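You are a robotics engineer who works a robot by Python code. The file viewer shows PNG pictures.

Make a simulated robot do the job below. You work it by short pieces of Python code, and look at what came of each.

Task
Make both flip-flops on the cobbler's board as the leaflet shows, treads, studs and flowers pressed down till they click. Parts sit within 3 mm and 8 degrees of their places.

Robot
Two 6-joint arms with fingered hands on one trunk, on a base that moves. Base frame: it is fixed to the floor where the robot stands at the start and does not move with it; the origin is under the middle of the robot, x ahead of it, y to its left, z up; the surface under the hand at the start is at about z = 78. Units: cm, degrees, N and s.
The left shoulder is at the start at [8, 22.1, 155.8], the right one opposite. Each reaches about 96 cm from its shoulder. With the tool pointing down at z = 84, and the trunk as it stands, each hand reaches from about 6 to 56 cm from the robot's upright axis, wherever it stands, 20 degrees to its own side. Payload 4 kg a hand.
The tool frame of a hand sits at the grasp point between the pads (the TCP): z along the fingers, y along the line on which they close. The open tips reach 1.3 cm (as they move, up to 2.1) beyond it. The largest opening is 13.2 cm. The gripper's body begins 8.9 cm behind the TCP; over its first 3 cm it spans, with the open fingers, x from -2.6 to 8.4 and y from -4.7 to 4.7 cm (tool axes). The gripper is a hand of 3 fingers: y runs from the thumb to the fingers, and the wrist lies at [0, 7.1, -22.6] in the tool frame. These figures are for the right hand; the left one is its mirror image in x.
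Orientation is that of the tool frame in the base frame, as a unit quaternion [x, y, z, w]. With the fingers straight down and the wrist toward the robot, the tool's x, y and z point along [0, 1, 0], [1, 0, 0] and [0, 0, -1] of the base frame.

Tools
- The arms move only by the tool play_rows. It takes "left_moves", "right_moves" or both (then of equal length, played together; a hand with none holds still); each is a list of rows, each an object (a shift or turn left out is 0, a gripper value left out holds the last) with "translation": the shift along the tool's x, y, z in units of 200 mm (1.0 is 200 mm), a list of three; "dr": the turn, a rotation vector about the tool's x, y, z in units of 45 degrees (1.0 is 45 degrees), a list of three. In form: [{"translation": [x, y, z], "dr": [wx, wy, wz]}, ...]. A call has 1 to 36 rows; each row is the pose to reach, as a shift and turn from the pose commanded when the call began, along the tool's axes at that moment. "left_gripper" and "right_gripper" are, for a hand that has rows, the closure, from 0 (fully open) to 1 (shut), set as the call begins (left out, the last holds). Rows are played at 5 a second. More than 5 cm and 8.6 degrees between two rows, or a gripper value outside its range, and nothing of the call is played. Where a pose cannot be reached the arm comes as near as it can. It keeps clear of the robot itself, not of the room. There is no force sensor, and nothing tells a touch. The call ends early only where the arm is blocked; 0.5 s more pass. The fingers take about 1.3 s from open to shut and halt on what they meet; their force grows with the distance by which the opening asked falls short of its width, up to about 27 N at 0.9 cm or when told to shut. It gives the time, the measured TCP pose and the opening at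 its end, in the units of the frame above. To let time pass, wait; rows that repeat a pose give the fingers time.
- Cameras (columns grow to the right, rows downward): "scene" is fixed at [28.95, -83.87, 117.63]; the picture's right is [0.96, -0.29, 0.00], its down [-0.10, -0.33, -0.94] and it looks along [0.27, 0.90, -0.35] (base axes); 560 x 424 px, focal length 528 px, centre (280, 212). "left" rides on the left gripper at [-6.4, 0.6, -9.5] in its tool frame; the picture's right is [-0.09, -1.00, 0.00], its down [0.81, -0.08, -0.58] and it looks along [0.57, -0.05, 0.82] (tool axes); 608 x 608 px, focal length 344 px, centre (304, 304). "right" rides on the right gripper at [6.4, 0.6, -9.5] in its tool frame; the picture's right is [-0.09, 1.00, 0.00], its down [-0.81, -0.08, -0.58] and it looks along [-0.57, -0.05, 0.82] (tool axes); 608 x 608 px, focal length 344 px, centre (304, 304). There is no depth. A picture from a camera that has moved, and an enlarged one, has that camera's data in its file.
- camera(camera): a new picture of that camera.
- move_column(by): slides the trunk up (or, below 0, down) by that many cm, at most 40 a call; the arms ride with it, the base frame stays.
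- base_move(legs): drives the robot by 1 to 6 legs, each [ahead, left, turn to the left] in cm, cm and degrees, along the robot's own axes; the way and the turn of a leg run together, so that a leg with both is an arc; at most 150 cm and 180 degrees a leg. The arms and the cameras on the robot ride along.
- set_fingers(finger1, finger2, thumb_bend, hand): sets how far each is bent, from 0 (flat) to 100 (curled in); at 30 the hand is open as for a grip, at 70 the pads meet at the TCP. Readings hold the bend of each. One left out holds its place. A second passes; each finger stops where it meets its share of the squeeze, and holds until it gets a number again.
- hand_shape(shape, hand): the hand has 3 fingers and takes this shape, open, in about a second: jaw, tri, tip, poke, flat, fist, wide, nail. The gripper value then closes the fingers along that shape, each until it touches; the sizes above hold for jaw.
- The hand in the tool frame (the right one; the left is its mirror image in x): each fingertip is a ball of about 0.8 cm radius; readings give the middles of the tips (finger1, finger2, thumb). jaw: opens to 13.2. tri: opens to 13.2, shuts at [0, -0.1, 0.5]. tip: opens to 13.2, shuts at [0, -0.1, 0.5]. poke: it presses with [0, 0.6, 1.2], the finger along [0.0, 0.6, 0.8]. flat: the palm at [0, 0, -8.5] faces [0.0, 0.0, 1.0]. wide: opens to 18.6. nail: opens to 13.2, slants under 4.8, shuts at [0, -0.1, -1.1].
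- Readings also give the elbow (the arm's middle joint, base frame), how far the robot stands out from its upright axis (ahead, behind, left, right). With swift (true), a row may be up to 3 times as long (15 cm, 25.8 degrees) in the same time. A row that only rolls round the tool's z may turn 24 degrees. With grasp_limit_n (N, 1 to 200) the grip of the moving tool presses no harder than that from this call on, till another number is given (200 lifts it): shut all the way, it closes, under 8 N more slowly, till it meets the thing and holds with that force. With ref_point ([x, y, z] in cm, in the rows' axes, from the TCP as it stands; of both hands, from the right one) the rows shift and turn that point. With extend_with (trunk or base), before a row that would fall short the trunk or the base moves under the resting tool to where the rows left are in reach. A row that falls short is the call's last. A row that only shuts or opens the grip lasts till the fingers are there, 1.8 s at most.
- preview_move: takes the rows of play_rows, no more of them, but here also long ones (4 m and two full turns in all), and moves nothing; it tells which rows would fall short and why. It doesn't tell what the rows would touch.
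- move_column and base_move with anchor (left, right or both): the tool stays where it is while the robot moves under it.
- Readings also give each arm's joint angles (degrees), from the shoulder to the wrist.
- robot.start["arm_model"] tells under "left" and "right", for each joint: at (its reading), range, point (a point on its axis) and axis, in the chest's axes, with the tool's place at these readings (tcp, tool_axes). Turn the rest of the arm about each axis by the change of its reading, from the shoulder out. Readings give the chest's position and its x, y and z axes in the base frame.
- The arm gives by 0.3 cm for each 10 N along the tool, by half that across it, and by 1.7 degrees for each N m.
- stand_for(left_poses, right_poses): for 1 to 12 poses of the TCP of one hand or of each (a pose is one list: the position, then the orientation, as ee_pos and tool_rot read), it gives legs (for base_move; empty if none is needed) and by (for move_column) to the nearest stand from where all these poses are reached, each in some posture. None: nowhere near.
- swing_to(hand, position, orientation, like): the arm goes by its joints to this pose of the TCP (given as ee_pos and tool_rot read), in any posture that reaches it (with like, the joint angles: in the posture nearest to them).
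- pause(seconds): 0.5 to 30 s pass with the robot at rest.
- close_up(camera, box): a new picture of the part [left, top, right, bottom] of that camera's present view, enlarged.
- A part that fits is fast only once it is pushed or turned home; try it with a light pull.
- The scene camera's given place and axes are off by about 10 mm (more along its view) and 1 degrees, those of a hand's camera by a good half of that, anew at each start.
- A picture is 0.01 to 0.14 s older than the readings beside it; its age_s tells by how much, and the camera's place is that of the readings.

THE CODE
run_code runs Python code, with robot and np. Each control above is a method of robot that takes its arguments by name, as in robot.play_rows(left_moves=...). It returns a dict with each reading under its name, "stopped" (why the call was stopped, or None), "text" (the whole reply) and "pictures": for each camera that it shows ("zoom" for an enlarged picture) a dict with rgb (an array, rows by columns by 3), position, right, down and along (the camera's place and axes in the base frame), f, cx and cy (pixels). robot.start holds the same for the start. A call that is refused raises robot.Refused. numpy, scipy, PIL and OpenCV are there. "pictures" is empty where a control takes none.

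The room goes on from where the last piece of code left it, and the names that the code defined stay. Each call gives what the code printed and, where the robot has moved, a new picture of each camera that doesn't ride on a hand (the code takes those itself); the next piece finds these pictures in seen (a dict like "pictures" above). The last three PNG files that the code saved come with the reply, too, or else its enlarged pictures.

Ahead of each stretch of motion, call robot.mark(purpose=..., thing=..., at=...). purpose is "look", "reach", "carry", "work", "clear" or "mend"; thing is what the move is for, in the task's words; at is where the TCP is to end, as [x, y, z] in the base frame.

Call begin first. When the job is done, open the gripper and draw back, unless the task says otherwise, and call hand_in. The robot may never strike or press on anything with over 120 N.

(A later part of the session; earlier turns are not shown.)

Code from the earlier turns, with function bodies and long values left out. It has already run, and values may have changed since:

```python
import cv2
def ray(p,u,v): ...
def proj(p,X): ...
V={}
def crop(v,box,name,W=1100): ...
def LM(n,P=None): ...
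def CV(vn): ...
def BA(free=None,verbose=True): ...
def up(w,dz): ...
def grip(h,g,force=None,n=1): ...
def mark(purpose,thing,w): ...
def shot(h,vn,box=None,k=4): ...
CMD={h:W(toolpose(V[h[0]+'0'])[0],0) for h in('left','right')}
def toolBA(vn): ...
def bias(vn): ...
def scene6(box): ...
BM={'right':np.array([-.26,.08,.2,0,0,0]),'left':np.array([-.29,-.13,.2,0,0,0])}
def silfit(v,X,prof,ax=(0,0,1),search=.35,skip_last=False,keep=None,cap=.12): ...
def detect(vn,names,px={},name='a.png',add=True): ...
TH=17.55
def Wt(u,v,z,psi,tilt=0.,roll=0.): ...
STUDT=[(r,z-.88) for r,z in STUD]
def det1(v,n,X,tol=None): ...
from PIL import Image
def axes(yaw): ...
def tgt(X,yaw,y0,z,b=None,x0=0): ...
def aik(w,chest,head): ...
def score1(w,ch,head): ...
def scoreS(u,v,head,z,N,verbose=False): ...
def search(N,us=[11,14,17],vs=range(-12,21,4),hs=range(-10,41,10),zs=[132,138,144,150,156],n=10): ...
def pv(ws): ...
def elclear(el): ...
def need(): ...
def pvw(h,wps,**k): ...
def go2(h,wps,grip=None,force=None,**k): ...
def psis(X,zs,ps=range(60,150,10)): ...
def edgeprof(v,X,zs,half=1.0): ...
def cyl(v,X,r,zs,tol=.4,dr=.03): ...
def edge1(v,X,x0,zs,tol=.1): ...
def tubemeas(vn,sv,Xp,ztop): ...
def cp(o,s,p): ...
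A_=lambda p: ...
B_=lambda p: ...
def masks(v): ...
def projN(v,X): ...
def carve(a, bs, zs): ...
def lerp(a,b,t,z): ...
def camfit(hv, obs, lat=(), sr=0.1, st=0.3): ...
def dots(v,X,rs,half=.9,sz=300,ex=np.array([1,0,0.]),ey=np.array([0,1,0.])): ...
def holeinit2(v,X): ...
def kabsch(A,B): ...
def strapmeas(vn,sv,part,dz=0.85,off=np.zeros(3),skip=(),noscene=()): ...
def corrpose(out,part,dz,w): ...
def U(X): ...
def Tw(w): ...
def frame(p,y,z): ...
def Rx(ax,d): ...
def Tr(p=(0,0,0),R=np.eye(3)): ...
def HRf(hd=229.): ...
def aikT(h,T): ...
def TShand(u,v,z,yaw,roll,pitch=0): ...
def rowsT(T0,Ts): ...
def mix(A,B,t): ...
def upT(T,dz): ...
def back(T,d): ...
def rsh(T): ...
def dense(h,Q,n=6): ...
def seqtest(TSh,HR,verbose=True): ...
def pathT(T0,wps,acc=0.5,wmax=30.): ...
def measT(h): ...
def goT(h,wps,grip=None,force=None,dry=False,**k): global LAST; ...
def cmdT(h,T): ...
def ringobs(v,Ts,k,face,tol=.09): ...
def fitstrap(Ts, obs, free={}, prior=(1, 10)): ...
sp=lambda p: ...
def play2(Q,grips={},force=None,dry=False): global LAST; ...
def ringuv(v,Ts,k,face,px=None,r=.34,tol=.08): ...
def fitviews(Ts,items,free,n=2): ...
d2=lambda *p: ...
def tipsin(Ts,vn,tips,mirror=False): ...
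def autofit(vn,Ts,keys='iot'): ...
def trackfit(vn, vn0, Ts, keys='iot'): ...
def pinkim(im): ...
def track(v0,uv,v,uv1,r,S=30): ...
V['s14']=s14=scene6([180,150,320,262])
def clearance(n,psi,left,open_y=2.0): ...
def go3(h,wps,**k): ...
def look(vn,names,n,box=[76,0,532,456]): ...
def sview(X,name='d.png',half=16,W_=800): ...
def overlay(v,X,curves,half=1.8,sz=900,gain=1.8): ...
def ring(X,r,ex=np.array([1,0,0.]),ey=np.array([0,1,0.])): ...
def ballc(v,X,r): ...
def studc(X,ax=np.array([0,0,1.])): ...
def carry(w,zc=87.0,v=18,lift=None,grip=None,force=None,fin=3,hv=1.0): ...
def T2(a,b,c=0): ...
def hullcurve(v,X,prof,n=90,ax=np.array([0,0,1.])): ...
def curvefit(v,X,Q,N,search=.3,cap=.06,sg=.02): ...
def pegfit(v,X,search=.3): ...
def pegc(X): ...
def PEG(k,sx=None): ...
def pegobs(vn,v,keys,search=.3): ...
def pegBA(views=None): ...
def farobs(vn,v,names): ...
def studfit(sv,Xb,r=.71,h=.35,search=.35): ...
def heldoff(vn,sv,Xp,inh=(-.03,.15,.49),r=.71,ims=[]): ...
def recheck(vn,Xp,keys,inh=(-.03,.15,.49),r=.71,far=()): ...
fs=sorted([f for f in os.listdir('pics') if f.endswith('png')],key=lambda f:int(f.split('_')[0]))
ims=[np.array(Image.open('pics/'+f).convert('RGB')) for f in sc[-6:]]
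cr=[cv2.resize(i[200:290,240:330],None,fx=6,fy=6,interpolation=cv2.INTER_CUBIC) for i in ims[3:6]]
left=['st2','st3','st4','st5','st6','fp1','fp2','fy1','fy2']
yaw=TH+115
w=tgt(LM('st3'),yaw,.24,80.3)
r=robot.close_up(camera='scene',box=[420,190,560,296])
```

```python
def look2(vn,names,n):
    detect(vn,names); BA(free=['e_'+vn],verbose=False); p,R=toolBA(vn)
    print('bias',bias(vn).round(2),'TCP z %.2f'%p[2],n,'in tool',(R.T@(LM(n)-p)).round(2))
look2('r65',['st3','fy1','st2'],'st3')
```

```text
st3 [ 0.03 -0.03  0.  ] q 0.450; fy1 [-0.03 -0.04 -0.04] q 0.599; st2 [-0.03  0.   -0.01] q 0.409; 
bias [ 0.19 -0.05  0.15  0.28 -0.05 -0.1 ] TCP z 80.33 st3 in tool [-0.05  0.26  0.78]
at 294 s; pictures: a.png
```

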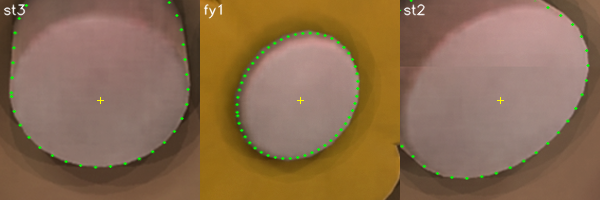

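```python
ex,ey=axes(yaw); w=CMD['right'].copy(); w[:3]+=-.04*ex+.02*ey+[0,0,-1.18]
go3('right',[(w,3)]); grip('right',1.0,3)
def trayview(X,name='a.png',half=30):
    uv=proj(s14,X)/6; b=[int(min(uv[0]-half,560-2*half)),int(uv[1]-half*.9)]; b+=[b[0]+2*half,b[1]+int(half*1.5)]
    r=robot.close_up(camera='scene',box=b); im=r['pictures']['zoom']['rgb']; Image.fromarray(np.clip(cv2.resize(im,None,fx=1.5,fy=1.5,interpolation=cv2.INTER_CUBIC)*1.5,0,255).astype(np.uint8)).save(name)
trayview(LM('st3'))
```

```text
5 rows every row is in reach (13, 'st')
right t 295.0 stop None meas-cmd [-0.1  -0.07  0.1 ] [0.36 0.02 0.37] open 2.3 [[1.19, 1.98, -1.11], [-1.2, 1.92, -0.98], [0.0, -2.06, -1.17]] [42.4, 19.8, 0.0, 48.8, -40.2, -46.5, -110.1]
right t 296.4 stop None meas [ 88.86 -10.91  79.13 132.92  -0.13  -0.32] -cmd [-0.12 -0.08  0.13  0.37 -0.13 -0.32] open 0.0 tips [[1.25, 0.77, -1.12], [-1.27, 0.45, -1.11], [0.03, -0.83, -1.16]] q [42.4, 19.8, 0.0, 48.8, -40.2, -46.6, -110.1] chest z 151.8
at 296 s; pictures: scene, a.png
```

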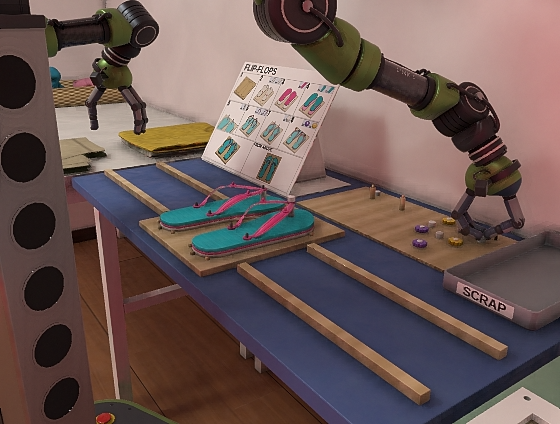

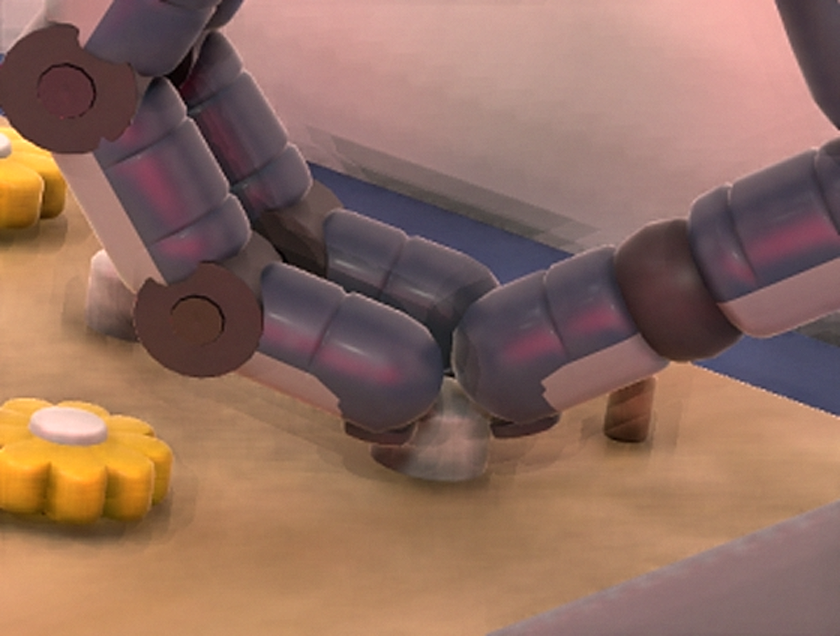

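```python
shot('right','r66',[76,0,532,456]); crop(V['r66'],[850,750,1650,1450],'b.png',800)
r=robot.camera(camera='right'); print({k:r[k] for k in r if k.startswith('right') and ('finger' in k or 'open' in k or 'bend' in k)}); trayview(LM('st3'),'d.png',20)
look2('r66',['fy1','st2'],'st3')
```

```text
r66 cam-derived pose - cmd [ 0.18 -0.18  0.24  0.33 -0.2  -0.16]
{}
fy1 [ 0.03 -0.04  0.  ] q 0.605; st2 [ 0.04 -0.01  0.02] q 0.373; 
bias [ 0.15 -0.09  0.16  0.47 -0.17 -0.14] TCP z 79.16 st3 in tool [-0.07  0.25 -0.39]
at 296 s; pictures: b.png, d.png, a.png
```

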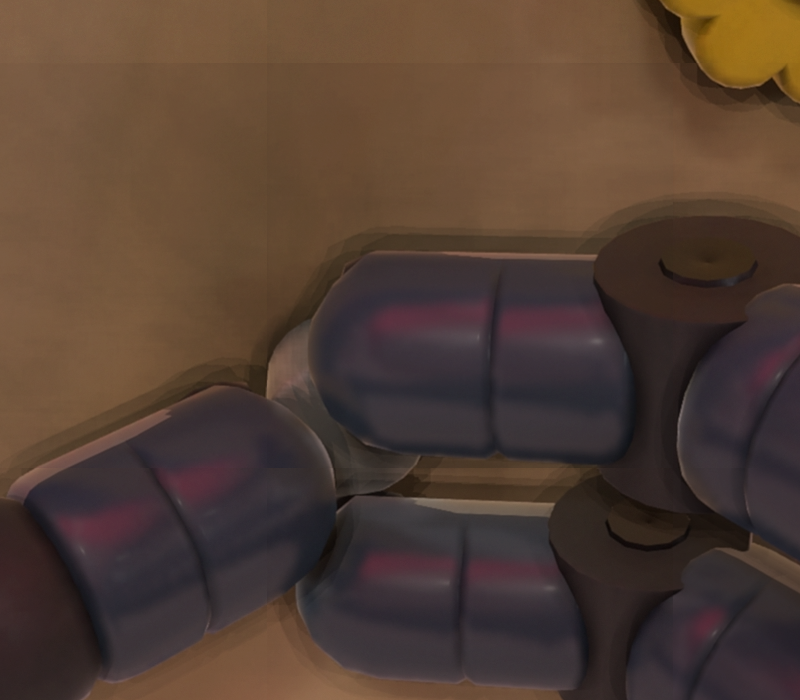

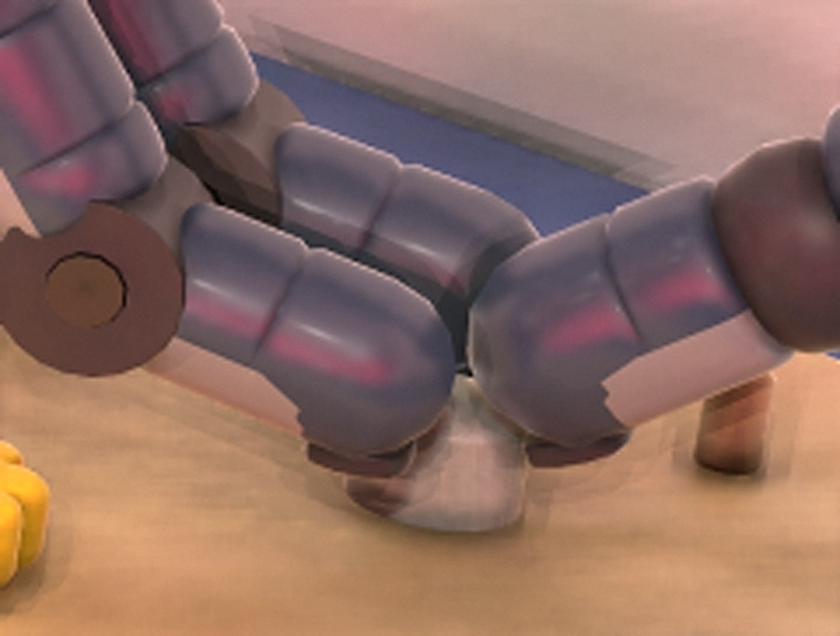

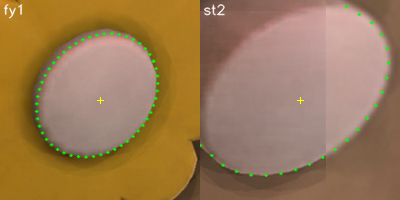

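```python
def cr_(v,b,W_=520): 
    im=v['rgb'][b[1]:b[3],b[0]:b[2]]; return np.clip(cv2.resize(im,(W_,int(W_*im.shape[0]/im.shape[1])),interpolation=cv2.INTER_AREA)*1.8,0,255).astype(np.uint8)
b=[950,900,1450,1400]
Image.fromarray(np.hstack([cr_(V[k],b) for k in ['r59','r60','r66']])).save('a.png')
print([ (k,[V[k].get(x) for x in ('tips',)]) for k in ['r59','r60']], V['r59'].keys())
im=np.array(Image.open('pics/2373_zoom.png').convert('RGB'))[130:290,180:400]; Image.fromarray(np.clip(cv2.resize(im,None,fx=4,fy=4,interpolation=cv2.INTER_CUBIC)*1.5,0,255).astype(np.uint8)).save('b.png')
```

```text
[('r59', [array([[ 1.23,  0.46, -1.  ],
       [-1.24,  0.57, -0.88],
       [-0.04, -0.73, -1.24]])]), ('r60', [array([[ 1.19,  0.45, -1.12],
       [-1.26,  0.44, -0.99],
       [-0.04, -0.73, -1.24]])])] dict_keys(['position', 'right', 'down', 'along', 'rgb', 'f', 'cx', 'cy', 'cam', 'k', 'read', 'cmd', 'tips'])
at 296 s; pictures: a.png, b.png
```

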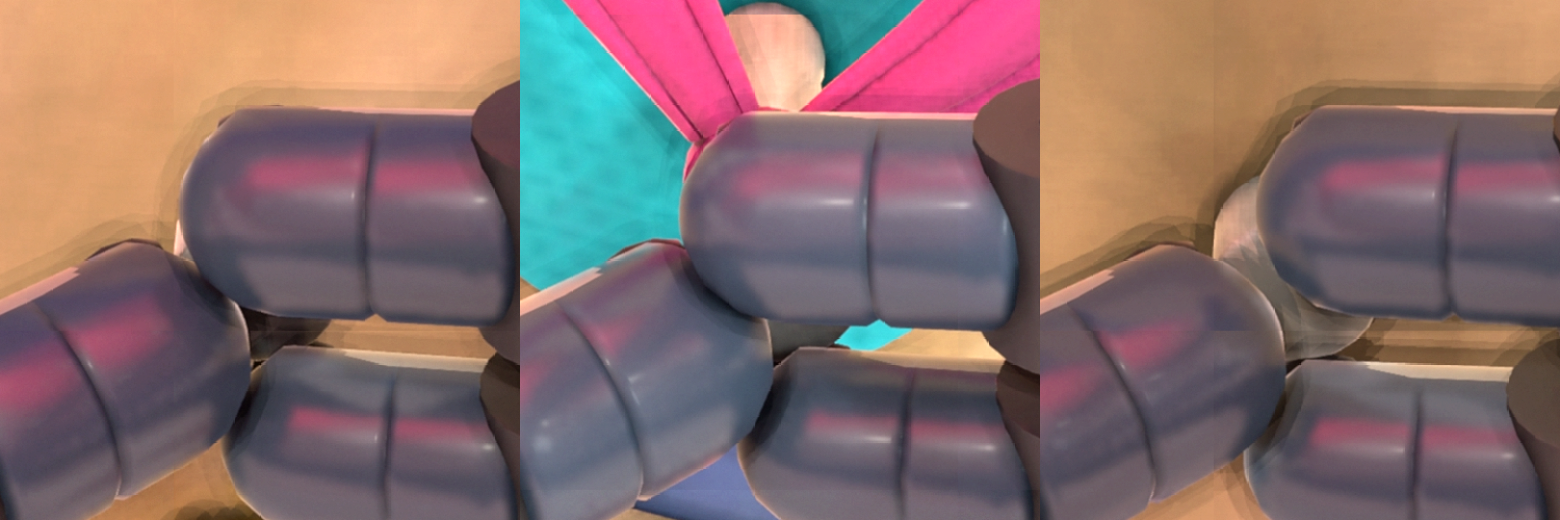

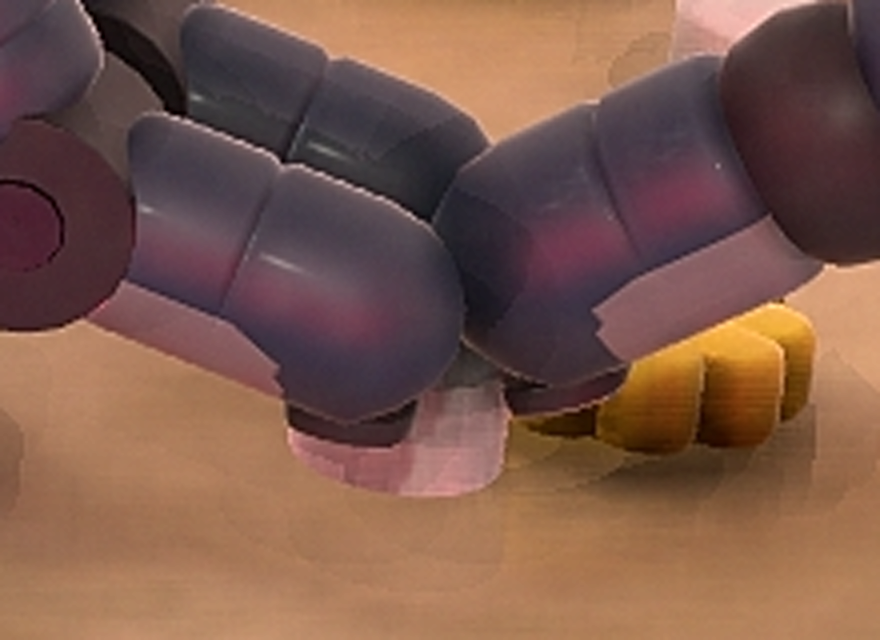

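```python
Xp=LM('WL_t^'); wt=tgt(Xp,yaw,.15,Xp[2]+.3+.49,b=np.array([.08,-.06,.12]),x0=-.03); mark('carry','stud',wt)
go3('right',[(up(CMD['right'],1.3),3)]); trayview(LM('st3')+[0,0,1],'d.png',20)
shot('right','r67',[76,0,532,456]); crop(V['r67'],[850,750,1650,1450],'b.png',800)
```

```text
5 rows every row is in reach (13, 'st')
right t 297.8 stop None meas-cmd [ 0.28 -0.05  0.12] [0.36 0.02 0.27] open 0.0 [[1.17, 0.59, -1.18], [-1.27, 0.45, -1.11], [-0.01, -0.54, -1.24]] [42.3, 18.7, 0.0, 52.9, -38.5, -48.9, -112.5]
r67 cam-derived pose - cmd [ 0.26 -0.06  0.13  0.34 -0.05 -0.21]
at 298 s; pictures: scene, d.png, b.png
```

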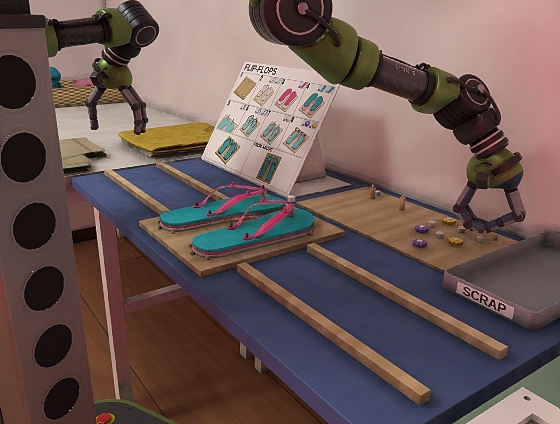

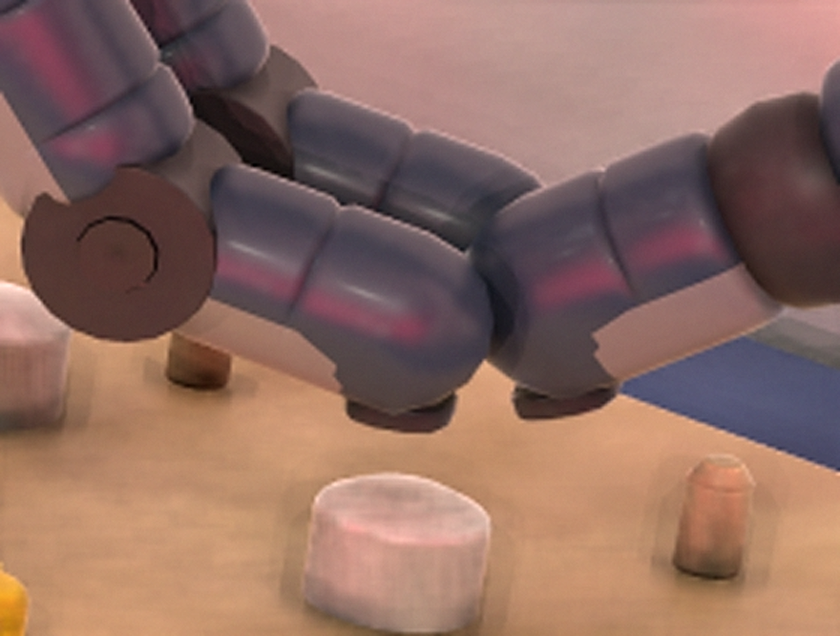

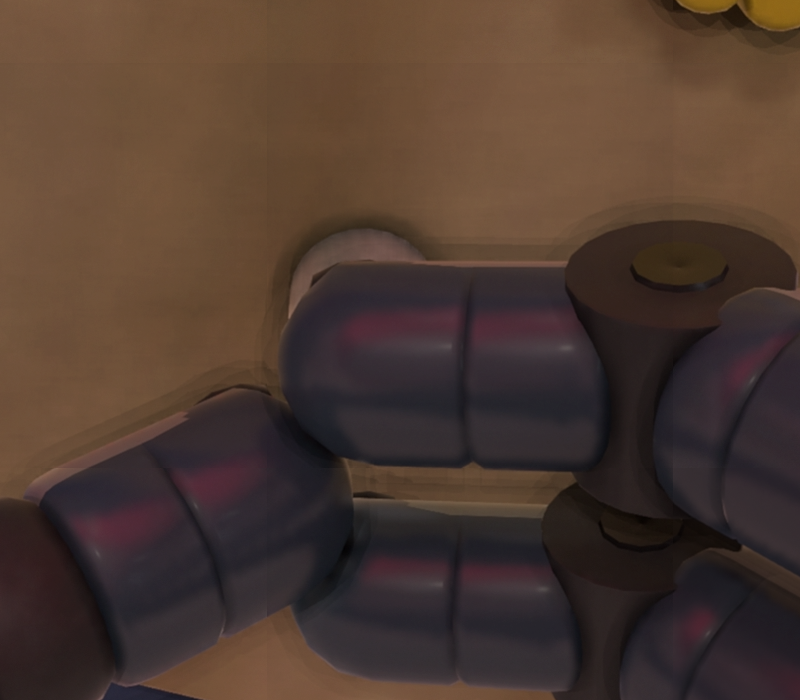

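```python
mark('mend','stud',CMD['right'])
p,R=toolBA('r67'); tips=V['r67']['tips']; print(p,tips)
X=p+R@np.array([0,0,-.5]); sA=sview(X,half=16); hv=CV('r67')
def sph(v,C,r,n=60):
    d=C-v['position']; d/=np.linalg.norm(d); a=np.cross(d,[0,0,1.]); a/=np.linalg.norm(a); b=np.cross(d,a); t=np.linspace(0,2*np.pi,n,endpoint=False)[:,None]
    return C+r*(np.cos(t)*a+np.sin(t)*b)
def ax3(p,R): return [(np.array([p+R[:,i]*t for t in np.linspace(0,1,11)]),c) for i,c in enumerate([(255,0,0),(0,255,0),(0,128,255)])]
ims=[overlay(v,X,[(sph(v,p+R@t,.8),(255,255,0)) for t in tips]+[([p+R@t],(255,255,255)) for t in tips]+ax3(p,R),2.6,850,2.0) for v in (sA,hv)]
Image.fromarray(np.hstack(ims)).save('a.png')
```

```text
[ 89.24  -10.892  80.434] [[ 1.17  0.59 -1.18]
 [-1.27  0.45 -1.11]
 [-0.01 -0.54 -1.24]]
at 298 s; pictures: d.png, a.png
```

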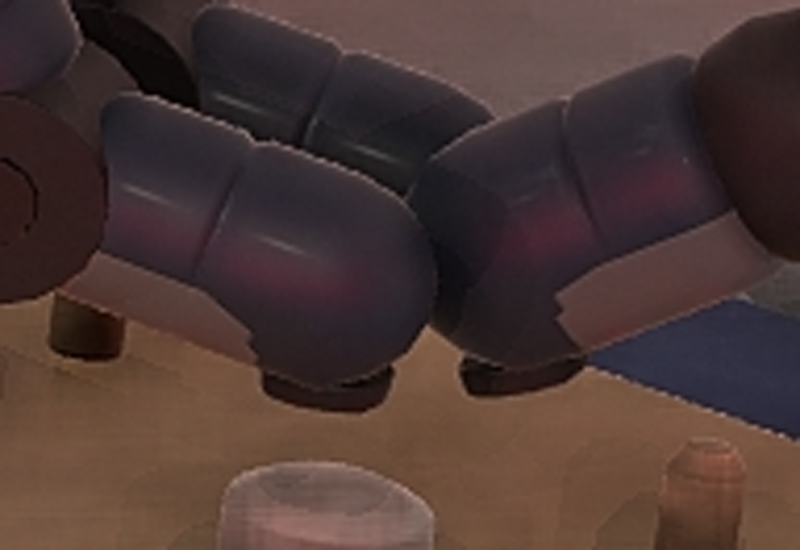

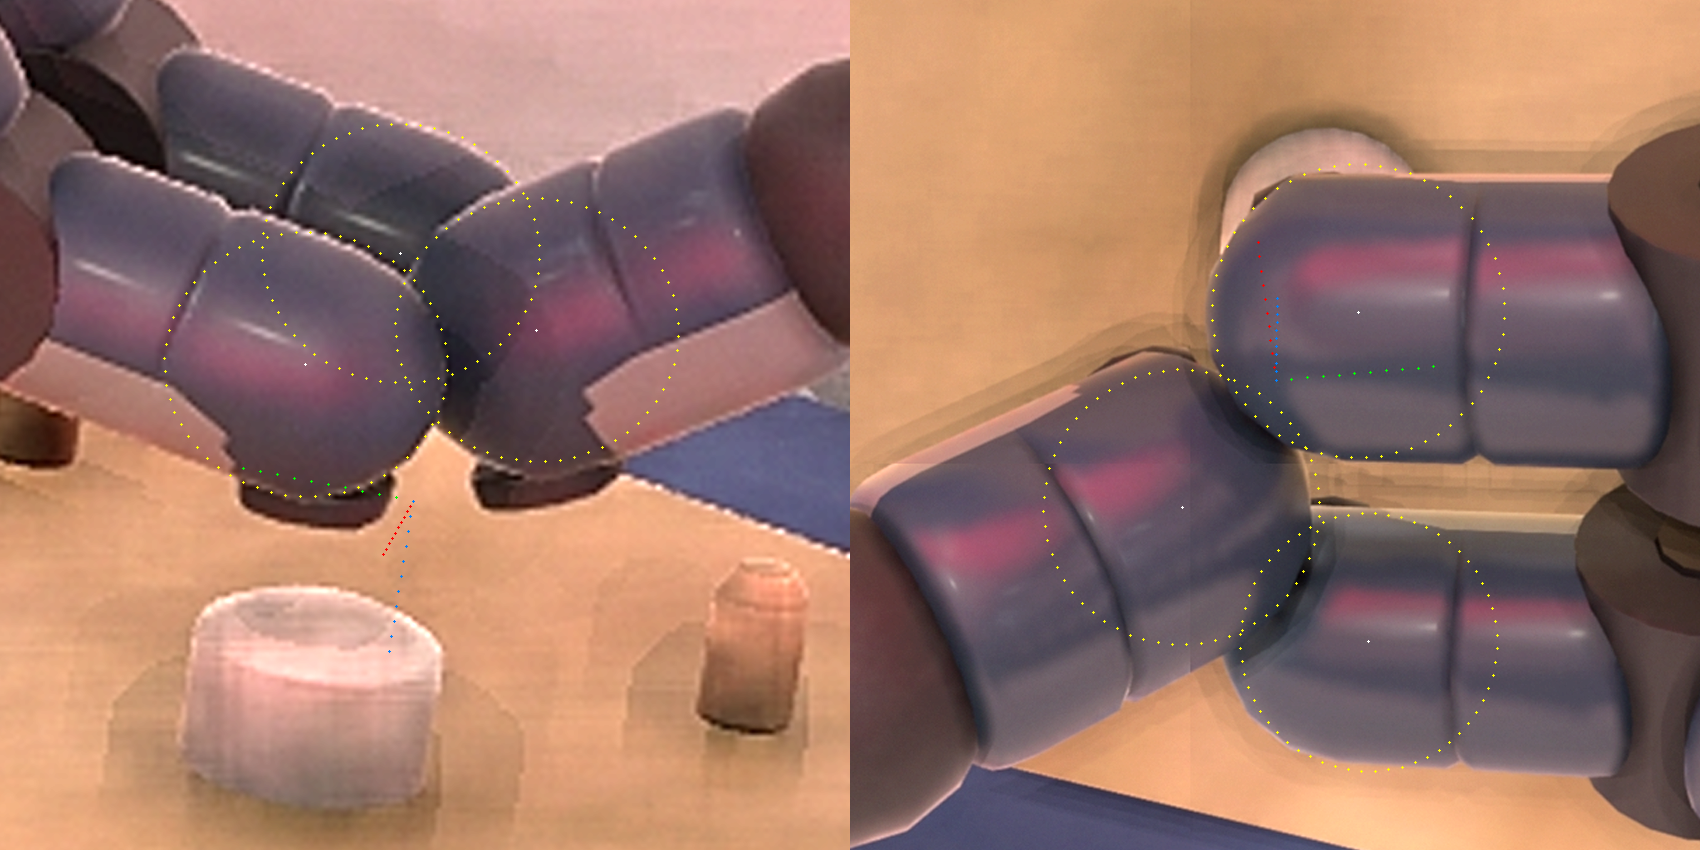

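```python
L=[(f,Image.open('pics/'+f).size) for f in fs[-330:]]; sc=[f for f,z in L if z==(560,424) and 'zoom' in f]; print(sc)
sel=[f for f in sc if 2200<int(f.split('_')[0])<2380][-9:]; print(sel)
ims=[np.array(Image.open('pics/'+f).convert('RGB')) for f in sel]; ims+=[np.zeros_like(ims[0])]*(9-len(ims))
Image.fromarray(np.clip(np.vstack([np.hstack(ims[i:i+3]) for i in (0,3,6)])*1.5,0,255).astype(np.uint8)).save('a.png')
for k in ['r52','r53','r54','r55','r56','r57','r58','r59']:
    if k in V: print(k,toolBA(k)[0].round(2),V[k]['tips'].tolist())
```

```text
['2122_zoom.png', '2123_zoom.png', '2124_zoom.png', '2125_zoom.png', '2156_zoom.png', '2157_zoom.png', '2158_zoom.png', '2159_zoom.png', '2164_zoom.png', '2165_zoom.png', '2166_zoom.png', '2167_zoom.png', '2215_zoom.png', '2226_zoom.png', '2238_zoom.png', '2259_zoom.png', '2277_zoom.png', '2288_zoom.png', '2300_zoom.png', '2303_zoom.png', '2320_zoom.png', '2337_zoom.png', '2355_zoom.png', '2373_zoom.png', '2404_zoom.png', '2435_zoom.png', '2447_zoom.png', '2459_zoom.png', '2464_zoom.png']
['2259_zoom.png', '2277_zoom.png', '2288_zoom.png', '2300_zoom.png', '2303_zoom.png', '2320_zoom.png', '2337_zoom.png', '2355_zoom.png', '2373_zoom.png']
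r52 [ 79.63 -15.53  82.08] [[1.18, 2.23, -1.08], [-1.18, 2.3, -1.06], [-0.05, -2.33, -1.22]]
r53 [ 79.51 -15.51  78.6 ] [[1.2, 2.13, -1.18], [-1.11, 2.15, -1.05], [-0.04, -2.18, -1.25]]
r54 [ 79.5  -15.43  78.69] [[1.2, 0.79, -1.03], [-1.18, 1.0, -1.06], [-0.03, -1.2, -1.26]]
r55 [ 79.55 -15.51  80.69] [[1.25, 0.44, -1.13], [-1.19, 0.67, -0.98], [0.02, -0.82, -1.28]]
r56 [ 79.52 -15.51  79.16] [[1.25, 0.44, -1.13], [-1.19, 0.67, -0.98], [0.02, -0.82, -1.28]]
r57 [ 79.51 -15.48  79.1 ] [[1.14, 2.17, -1.01], [-1.26, 2.04, -1.11], [0.02, -1.98, -1.16]]
r58 [ 78.81 -14.75  79.15] [[1.24, 0.68, -1.0], [-1.24, 0.57, -0.88], [-0.04, -0.73, -1.24]]
r59 [ 78.76 -14.77  81.13] [[1.23, 0.46, -1.0], [-1.24, 0.57, -0.88], [-0.04, -0.73, -1.24]]
at 298 s; pictures: a.png
```

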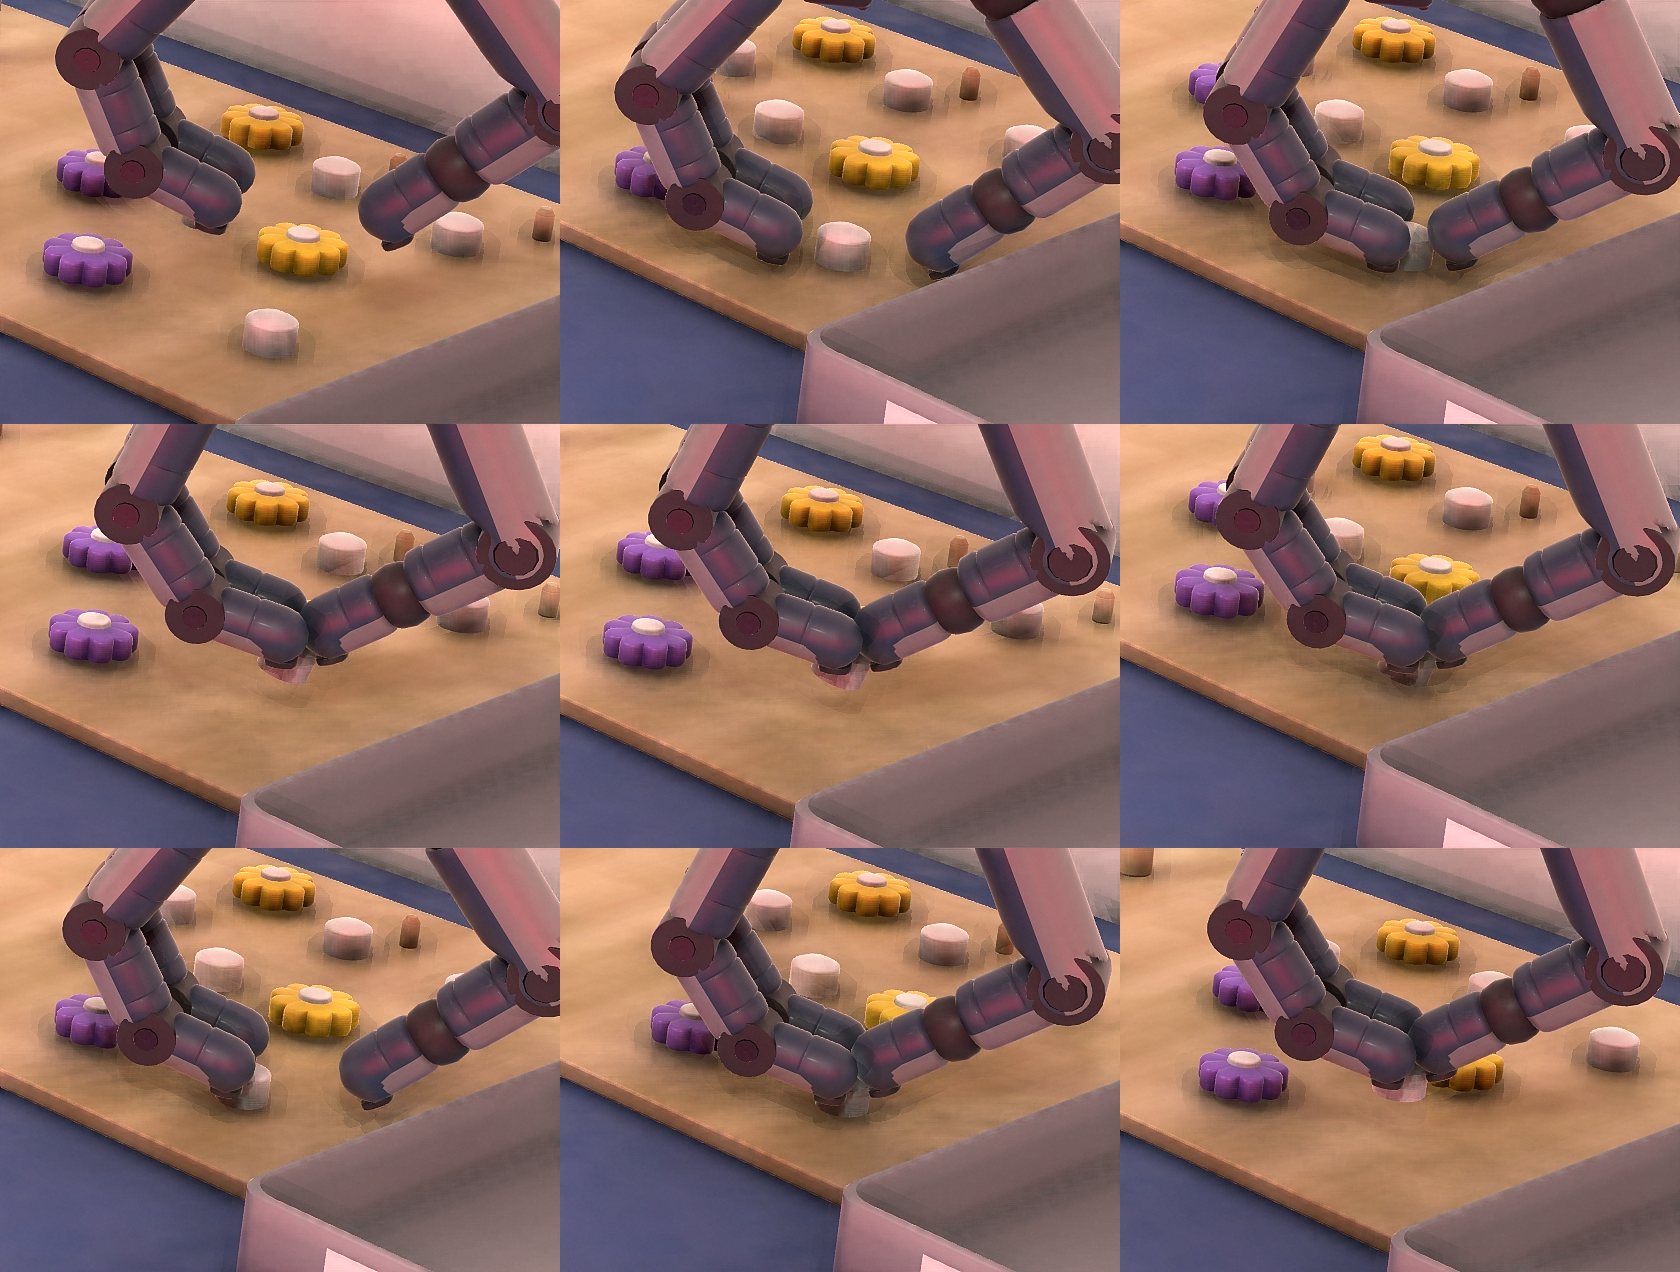

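```python
sel=['2215_zoom.png', '2226_zoom.png', '2238_zoom.png']
ims=[np.array(Image.open('pics/'+f).convert('RGB')) for f in sel]
Image.fromarray(np.clip(np.hstack(ims)*1.5,0,255).astype(np.uint8)).save('a.png')
for k in ['r48','r49','r50','r51']:
    if k in V: print(k,toolBA(k)[0].round(2),V[k]['cmd'].round(2),V[k]['tips'].tolist())
print(LM('st1'))
sel=['2277_zoom.png', '2288_zoom.png', '2300_zoom.png','2355_zoom.png']
ims=[cv2.resize(np.array(Image.open('pics/'+f).convert('RGB'))[160:310,180:400],None,fx=3.6,fy=3.6,interpolation=cv2.INTER_CUBIC) for f in sel]
Image.fromarray(np.clip(np.vstack([np.hstack(ims[:2]),np.hstack(ims[2:])])*1.7,0,255).astype(np.uint8)).save('b.png')
```

```text
r48 [ 79.71 -15.3   84.98] [ 79.46 -15.38  84.87 137.55   0.     0.  ] [[1.18, 2.17, 0.64], [-1.18, 2.25, 0.61], [-0.04, -2.42, 0.34]]
r49 [ 79.7  -15.49  80.1 ] [ 79.46 -15.48  80.03 137.55   0.     0.  ] [[1.18, 2.17, 0.64], [-1.18, 2.25, 0.61], [-0.04, -2.42, 0.34]]
r50 [ 79.77 -15.44  80.21] [ 79.46 -15.48  80.03 137.55   0.     0.  ] [[1.21, 1.03, 0.41], [-1.19, 0.98, 0.31], [0.01, -1.08, 0.25]]
r51 [ 79.59 -15.45  82.09] [ 79.46 -15.48  82.03 137.55   0.     0.  ] [[1.22, 1.15, 0.55], [-1.14, 1.05, 0.51], [0.03, -1.05, 0.45]]
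[ 79.423 -15.248  79.549]
at 298 s; pictures: a.png, b.png
```

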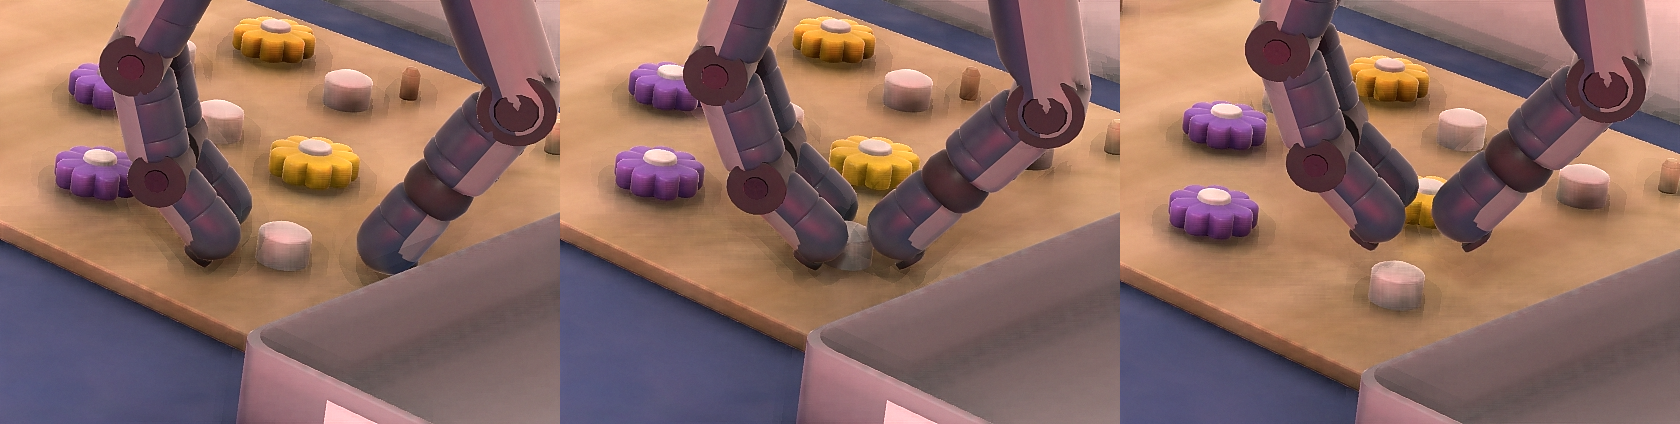

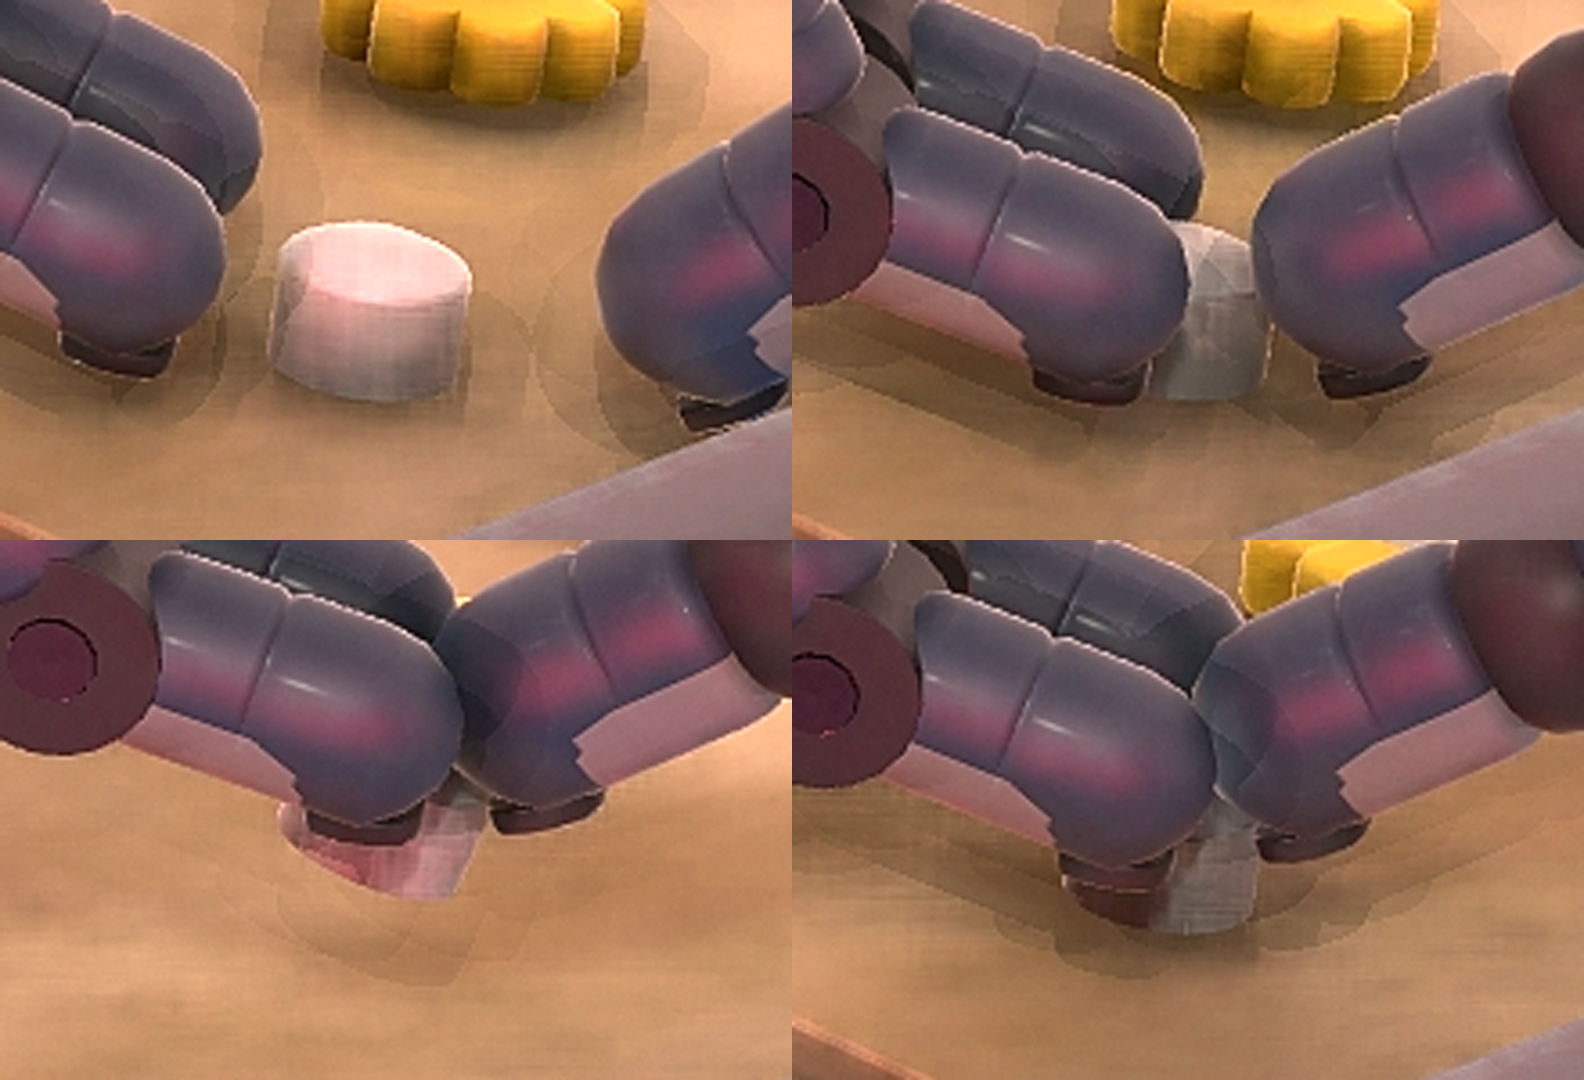

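```python
grip('right',0.85,7)
shot('right','r68',[76,0,532,456]); crop(V['r68'],[850,750,1650,1450],'b.png',700)
look2('r68',['fy1','st2'],'st3')
hv=CV('r68'); a=silfit(hv,LM('st3'),STUDT); p,R=toolBA('r68'); d=ray(hv,*a['uv']); X3=hv['position']+d*(LM('st3')[2]-hv['position'][2])/d[2]
print(X3-LM('st3'),'in tool',R.T@(X3-p),a.keys())
Image.fromarray(overlay(hv,X3,[(ring(X3+[0,0,-.09],.71),(0,255,0))],2,600,1.8)).save('a.png')
```

```text
right t 298.8 stop None meas [ 89.26 -10.88  80.43 132.92  -0.13  -0.32] -cmd [ 0.28 -0.05  0.13  0.37 -0.13 -0.32] open 1.94 tips [[1.26, 1.81, -1.13], [-1.21, 1.76, -1.07], [-0.02, -1.89, -1.18]] q [42.3, 18.7, 0.0, 52.9, -38.5, -48.9, -112.5] chest z 151.8
r68 cam-derived pose - cmd [ 0.26 -0.06  0.14  0.36 -0.05 -0.21]
fy1 [-0.02 -0.04 -0.03] q 0.633; st2 [-0.02 -0.01 -0.01] q 0.432; 
bias [ 0.28  0.04  0.05  0.43 -0.05 -0.19] TCP z 80.35 st3 in tool [0.12 0.23 0.81]
[-0.12   0.051  0.   ] in tool [0.169 0.353 0.809] dict_keys(['X', 'uv', 'r', 'q', 'sil'])
at 299 s; pictures: scene, b.png, a.png
```

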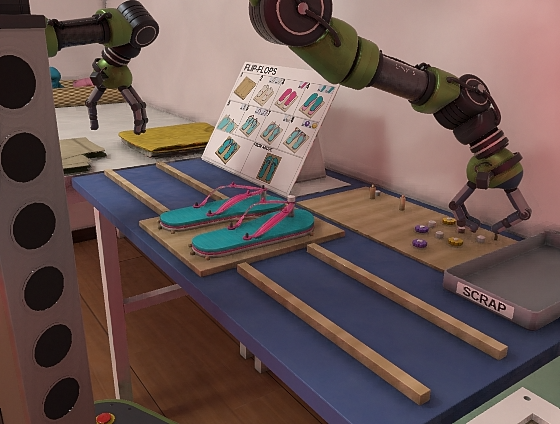

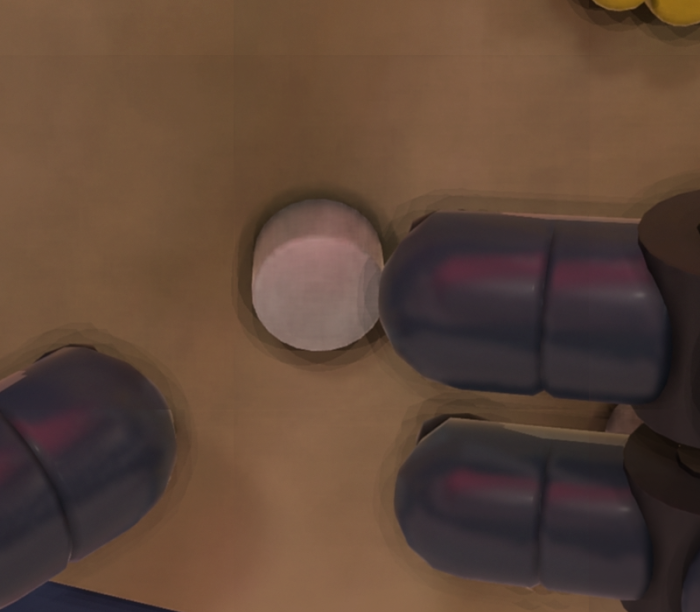

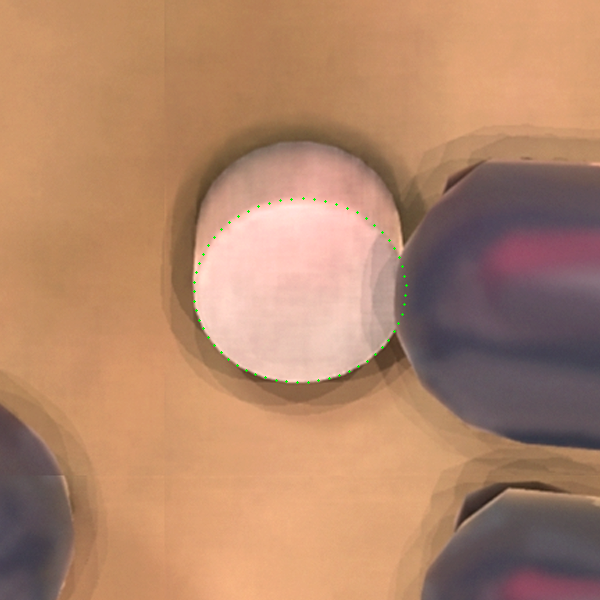

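```python
w=V['r66']['cmd'].copy(); w[:3]+=-.02*ex+.22*ey+[0,0,-.13]; mark('mend','stud',w)
go3('right',[(w,3)]); grip('right',1.0,7,2)
trayview(LM('st3'),'d.png',20); shot('right','r69',[76,0,532,456]); crop(V['r69'],[850,750,1650,1450],'b.png',700); look2('r69',['fy1','st2'],'st3')
```

```text
5 rows every row is in reach (13, 'st')
right t 300.2 stop None meas-cmd [ 0.24 -0.07  0.21] [0.36 0.02 0.37] open 1.95 [[1.26, 1.81, -1.13], [-1.21, 1.76, -1.07], [-0.02, -1.89, -1.18]] [42.1, 20.0, 0.0, 48.4, -40.4, -46.5, -109.5]
right t 301.5 stop None meas [ 88.96 -10.63  79.08 132.92  -0.23  -0.28] -cmd [ 0.11  0.03  0.21  0.37 -0.23 -0.28] open 0.0 tips [[1.18, 0.8, -0.98], [-1.16, 0.85, -0.98], [-0.03, -0.79, -1.19]] q [42.1, 19.8, 0.0, 48.6, -40.4, -46.6, -109.6] chest z 151.8
r69 cam-derived pose - cmd [ 0.19 -0.01  0.18  0.36 -0.15 -0.06]
fy1 [-0.06  0.01 -0.03] q 0.663; st2 [-0.06  0.03 -0.02] q 0.398; 
bias [ 0.25  0.02  0.15  0.48 -0.16 -0.03] TCP z 79.02 st3 in tool [ 0.1   0.01 -0.53]
at 302 s; pictures: scene, d.png, b.png, a.png
```

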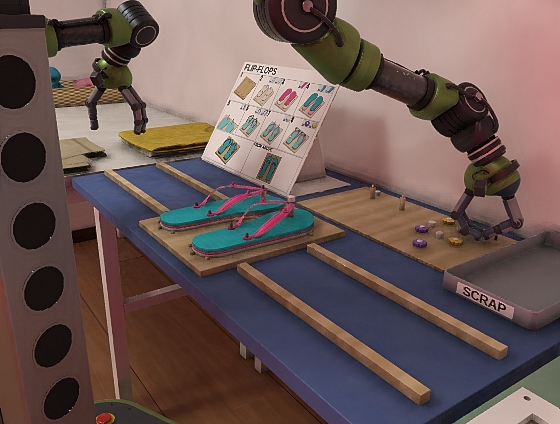

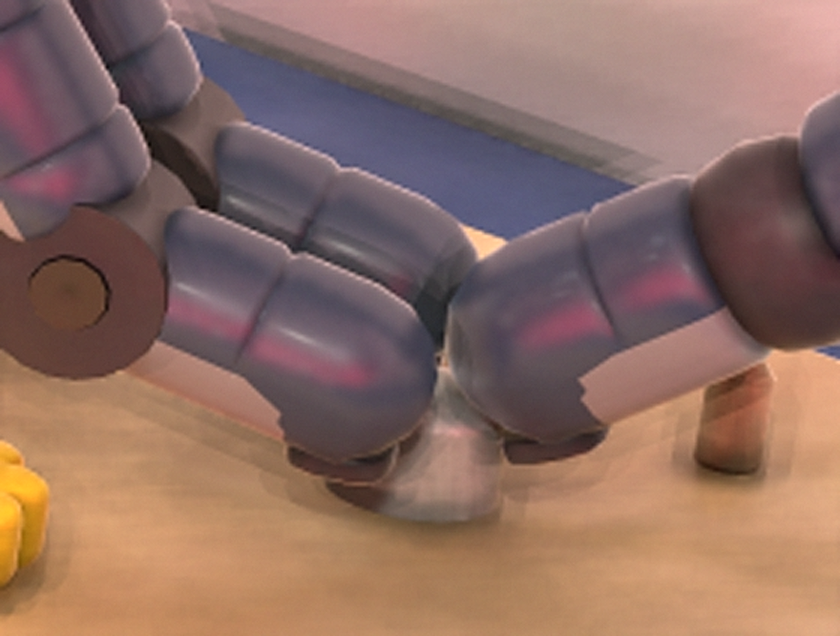

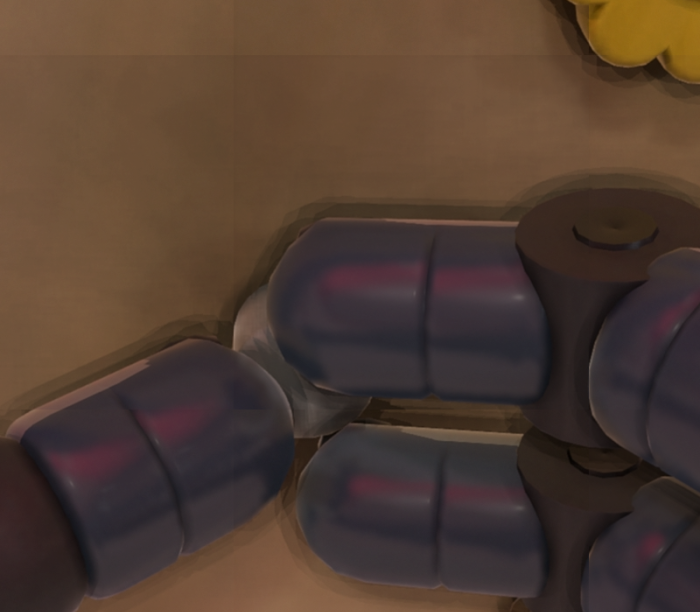

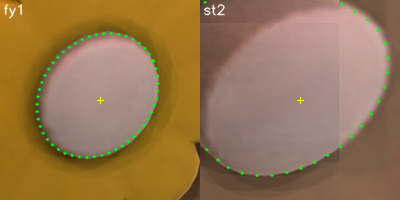

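```python
r=robot.pause(seconds=1.0); print(r['right_fingertips'],r['right_opening'],[l for l in r['text'].split('\n') if 'right' in l.lower()][:8]); trayview(LM('st3'),'d.png',20)
```

```text
[[1.18, 0.8, -0.98], [-1.16, 0.85, -0.98], [-0.03, -0.79, -1.19]] 0.0 ['right_ee_pos: [88.95, -10.63, 79.09]', 'right_tool_rot: [-0.366, 0.931, 0.003, 0.001]', 'right_opening: 0.0', 'right_shape: nail', 'right_bend: [74.0, 74.0, 59.0]', 'right_fingertips: [[1.18, 0.8, -0.98], [-1.16, 0.85, -0.98], [-0.03, -0.79, -1.19]]', 'right_joint angles: [42.1, 19.8, 0.0, 48.6, -40.4, -46.6, -109.6]', 'right_elbow: [53.67, -5.93, 117.81]']
at 303 s; pictures: scene, d.png
```

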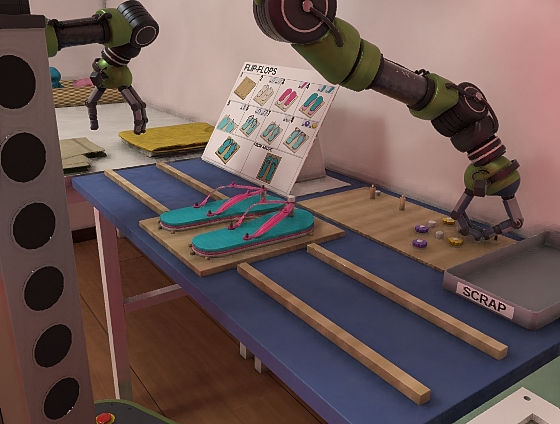

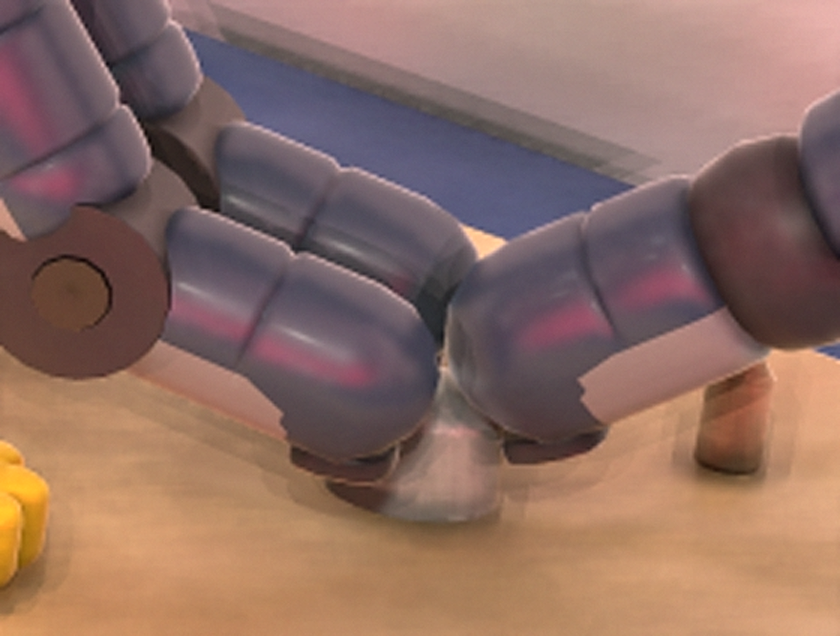

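```python
mark('carry','stud',wt); w=CMD['right'].copy()
go3('right',[(up(w,.3),.6),(up(w,1.3),2.5)]); trayview(LM('st3')+[0,0,1],'d.png',20)
shot('right','r70',[76,0,532,456]); crop(V['r70'],[850,750,1650,1450],'b.png',700)
```

```text
7 rows every row is in reach (13, 'st')
right t 304.3 stop None meas-cmd [ 0.1  -0.03  0.15] [0.36 0.02 0.37] open 0.0 [[1.2, 0.76, -0.97], [-1.16, 0.85, -0.98], [-0.03, -0.79, -1.19]] [42.0, 18.4, 0.0, 53.1, -38.6, -49.0, -112.3]
r70 cam-derived pose - cmd [ 0.21  0.03  0.14  0.35 -0.23 -0.2 ]
at 304 s; pictures: scene, d.png, b.png
```

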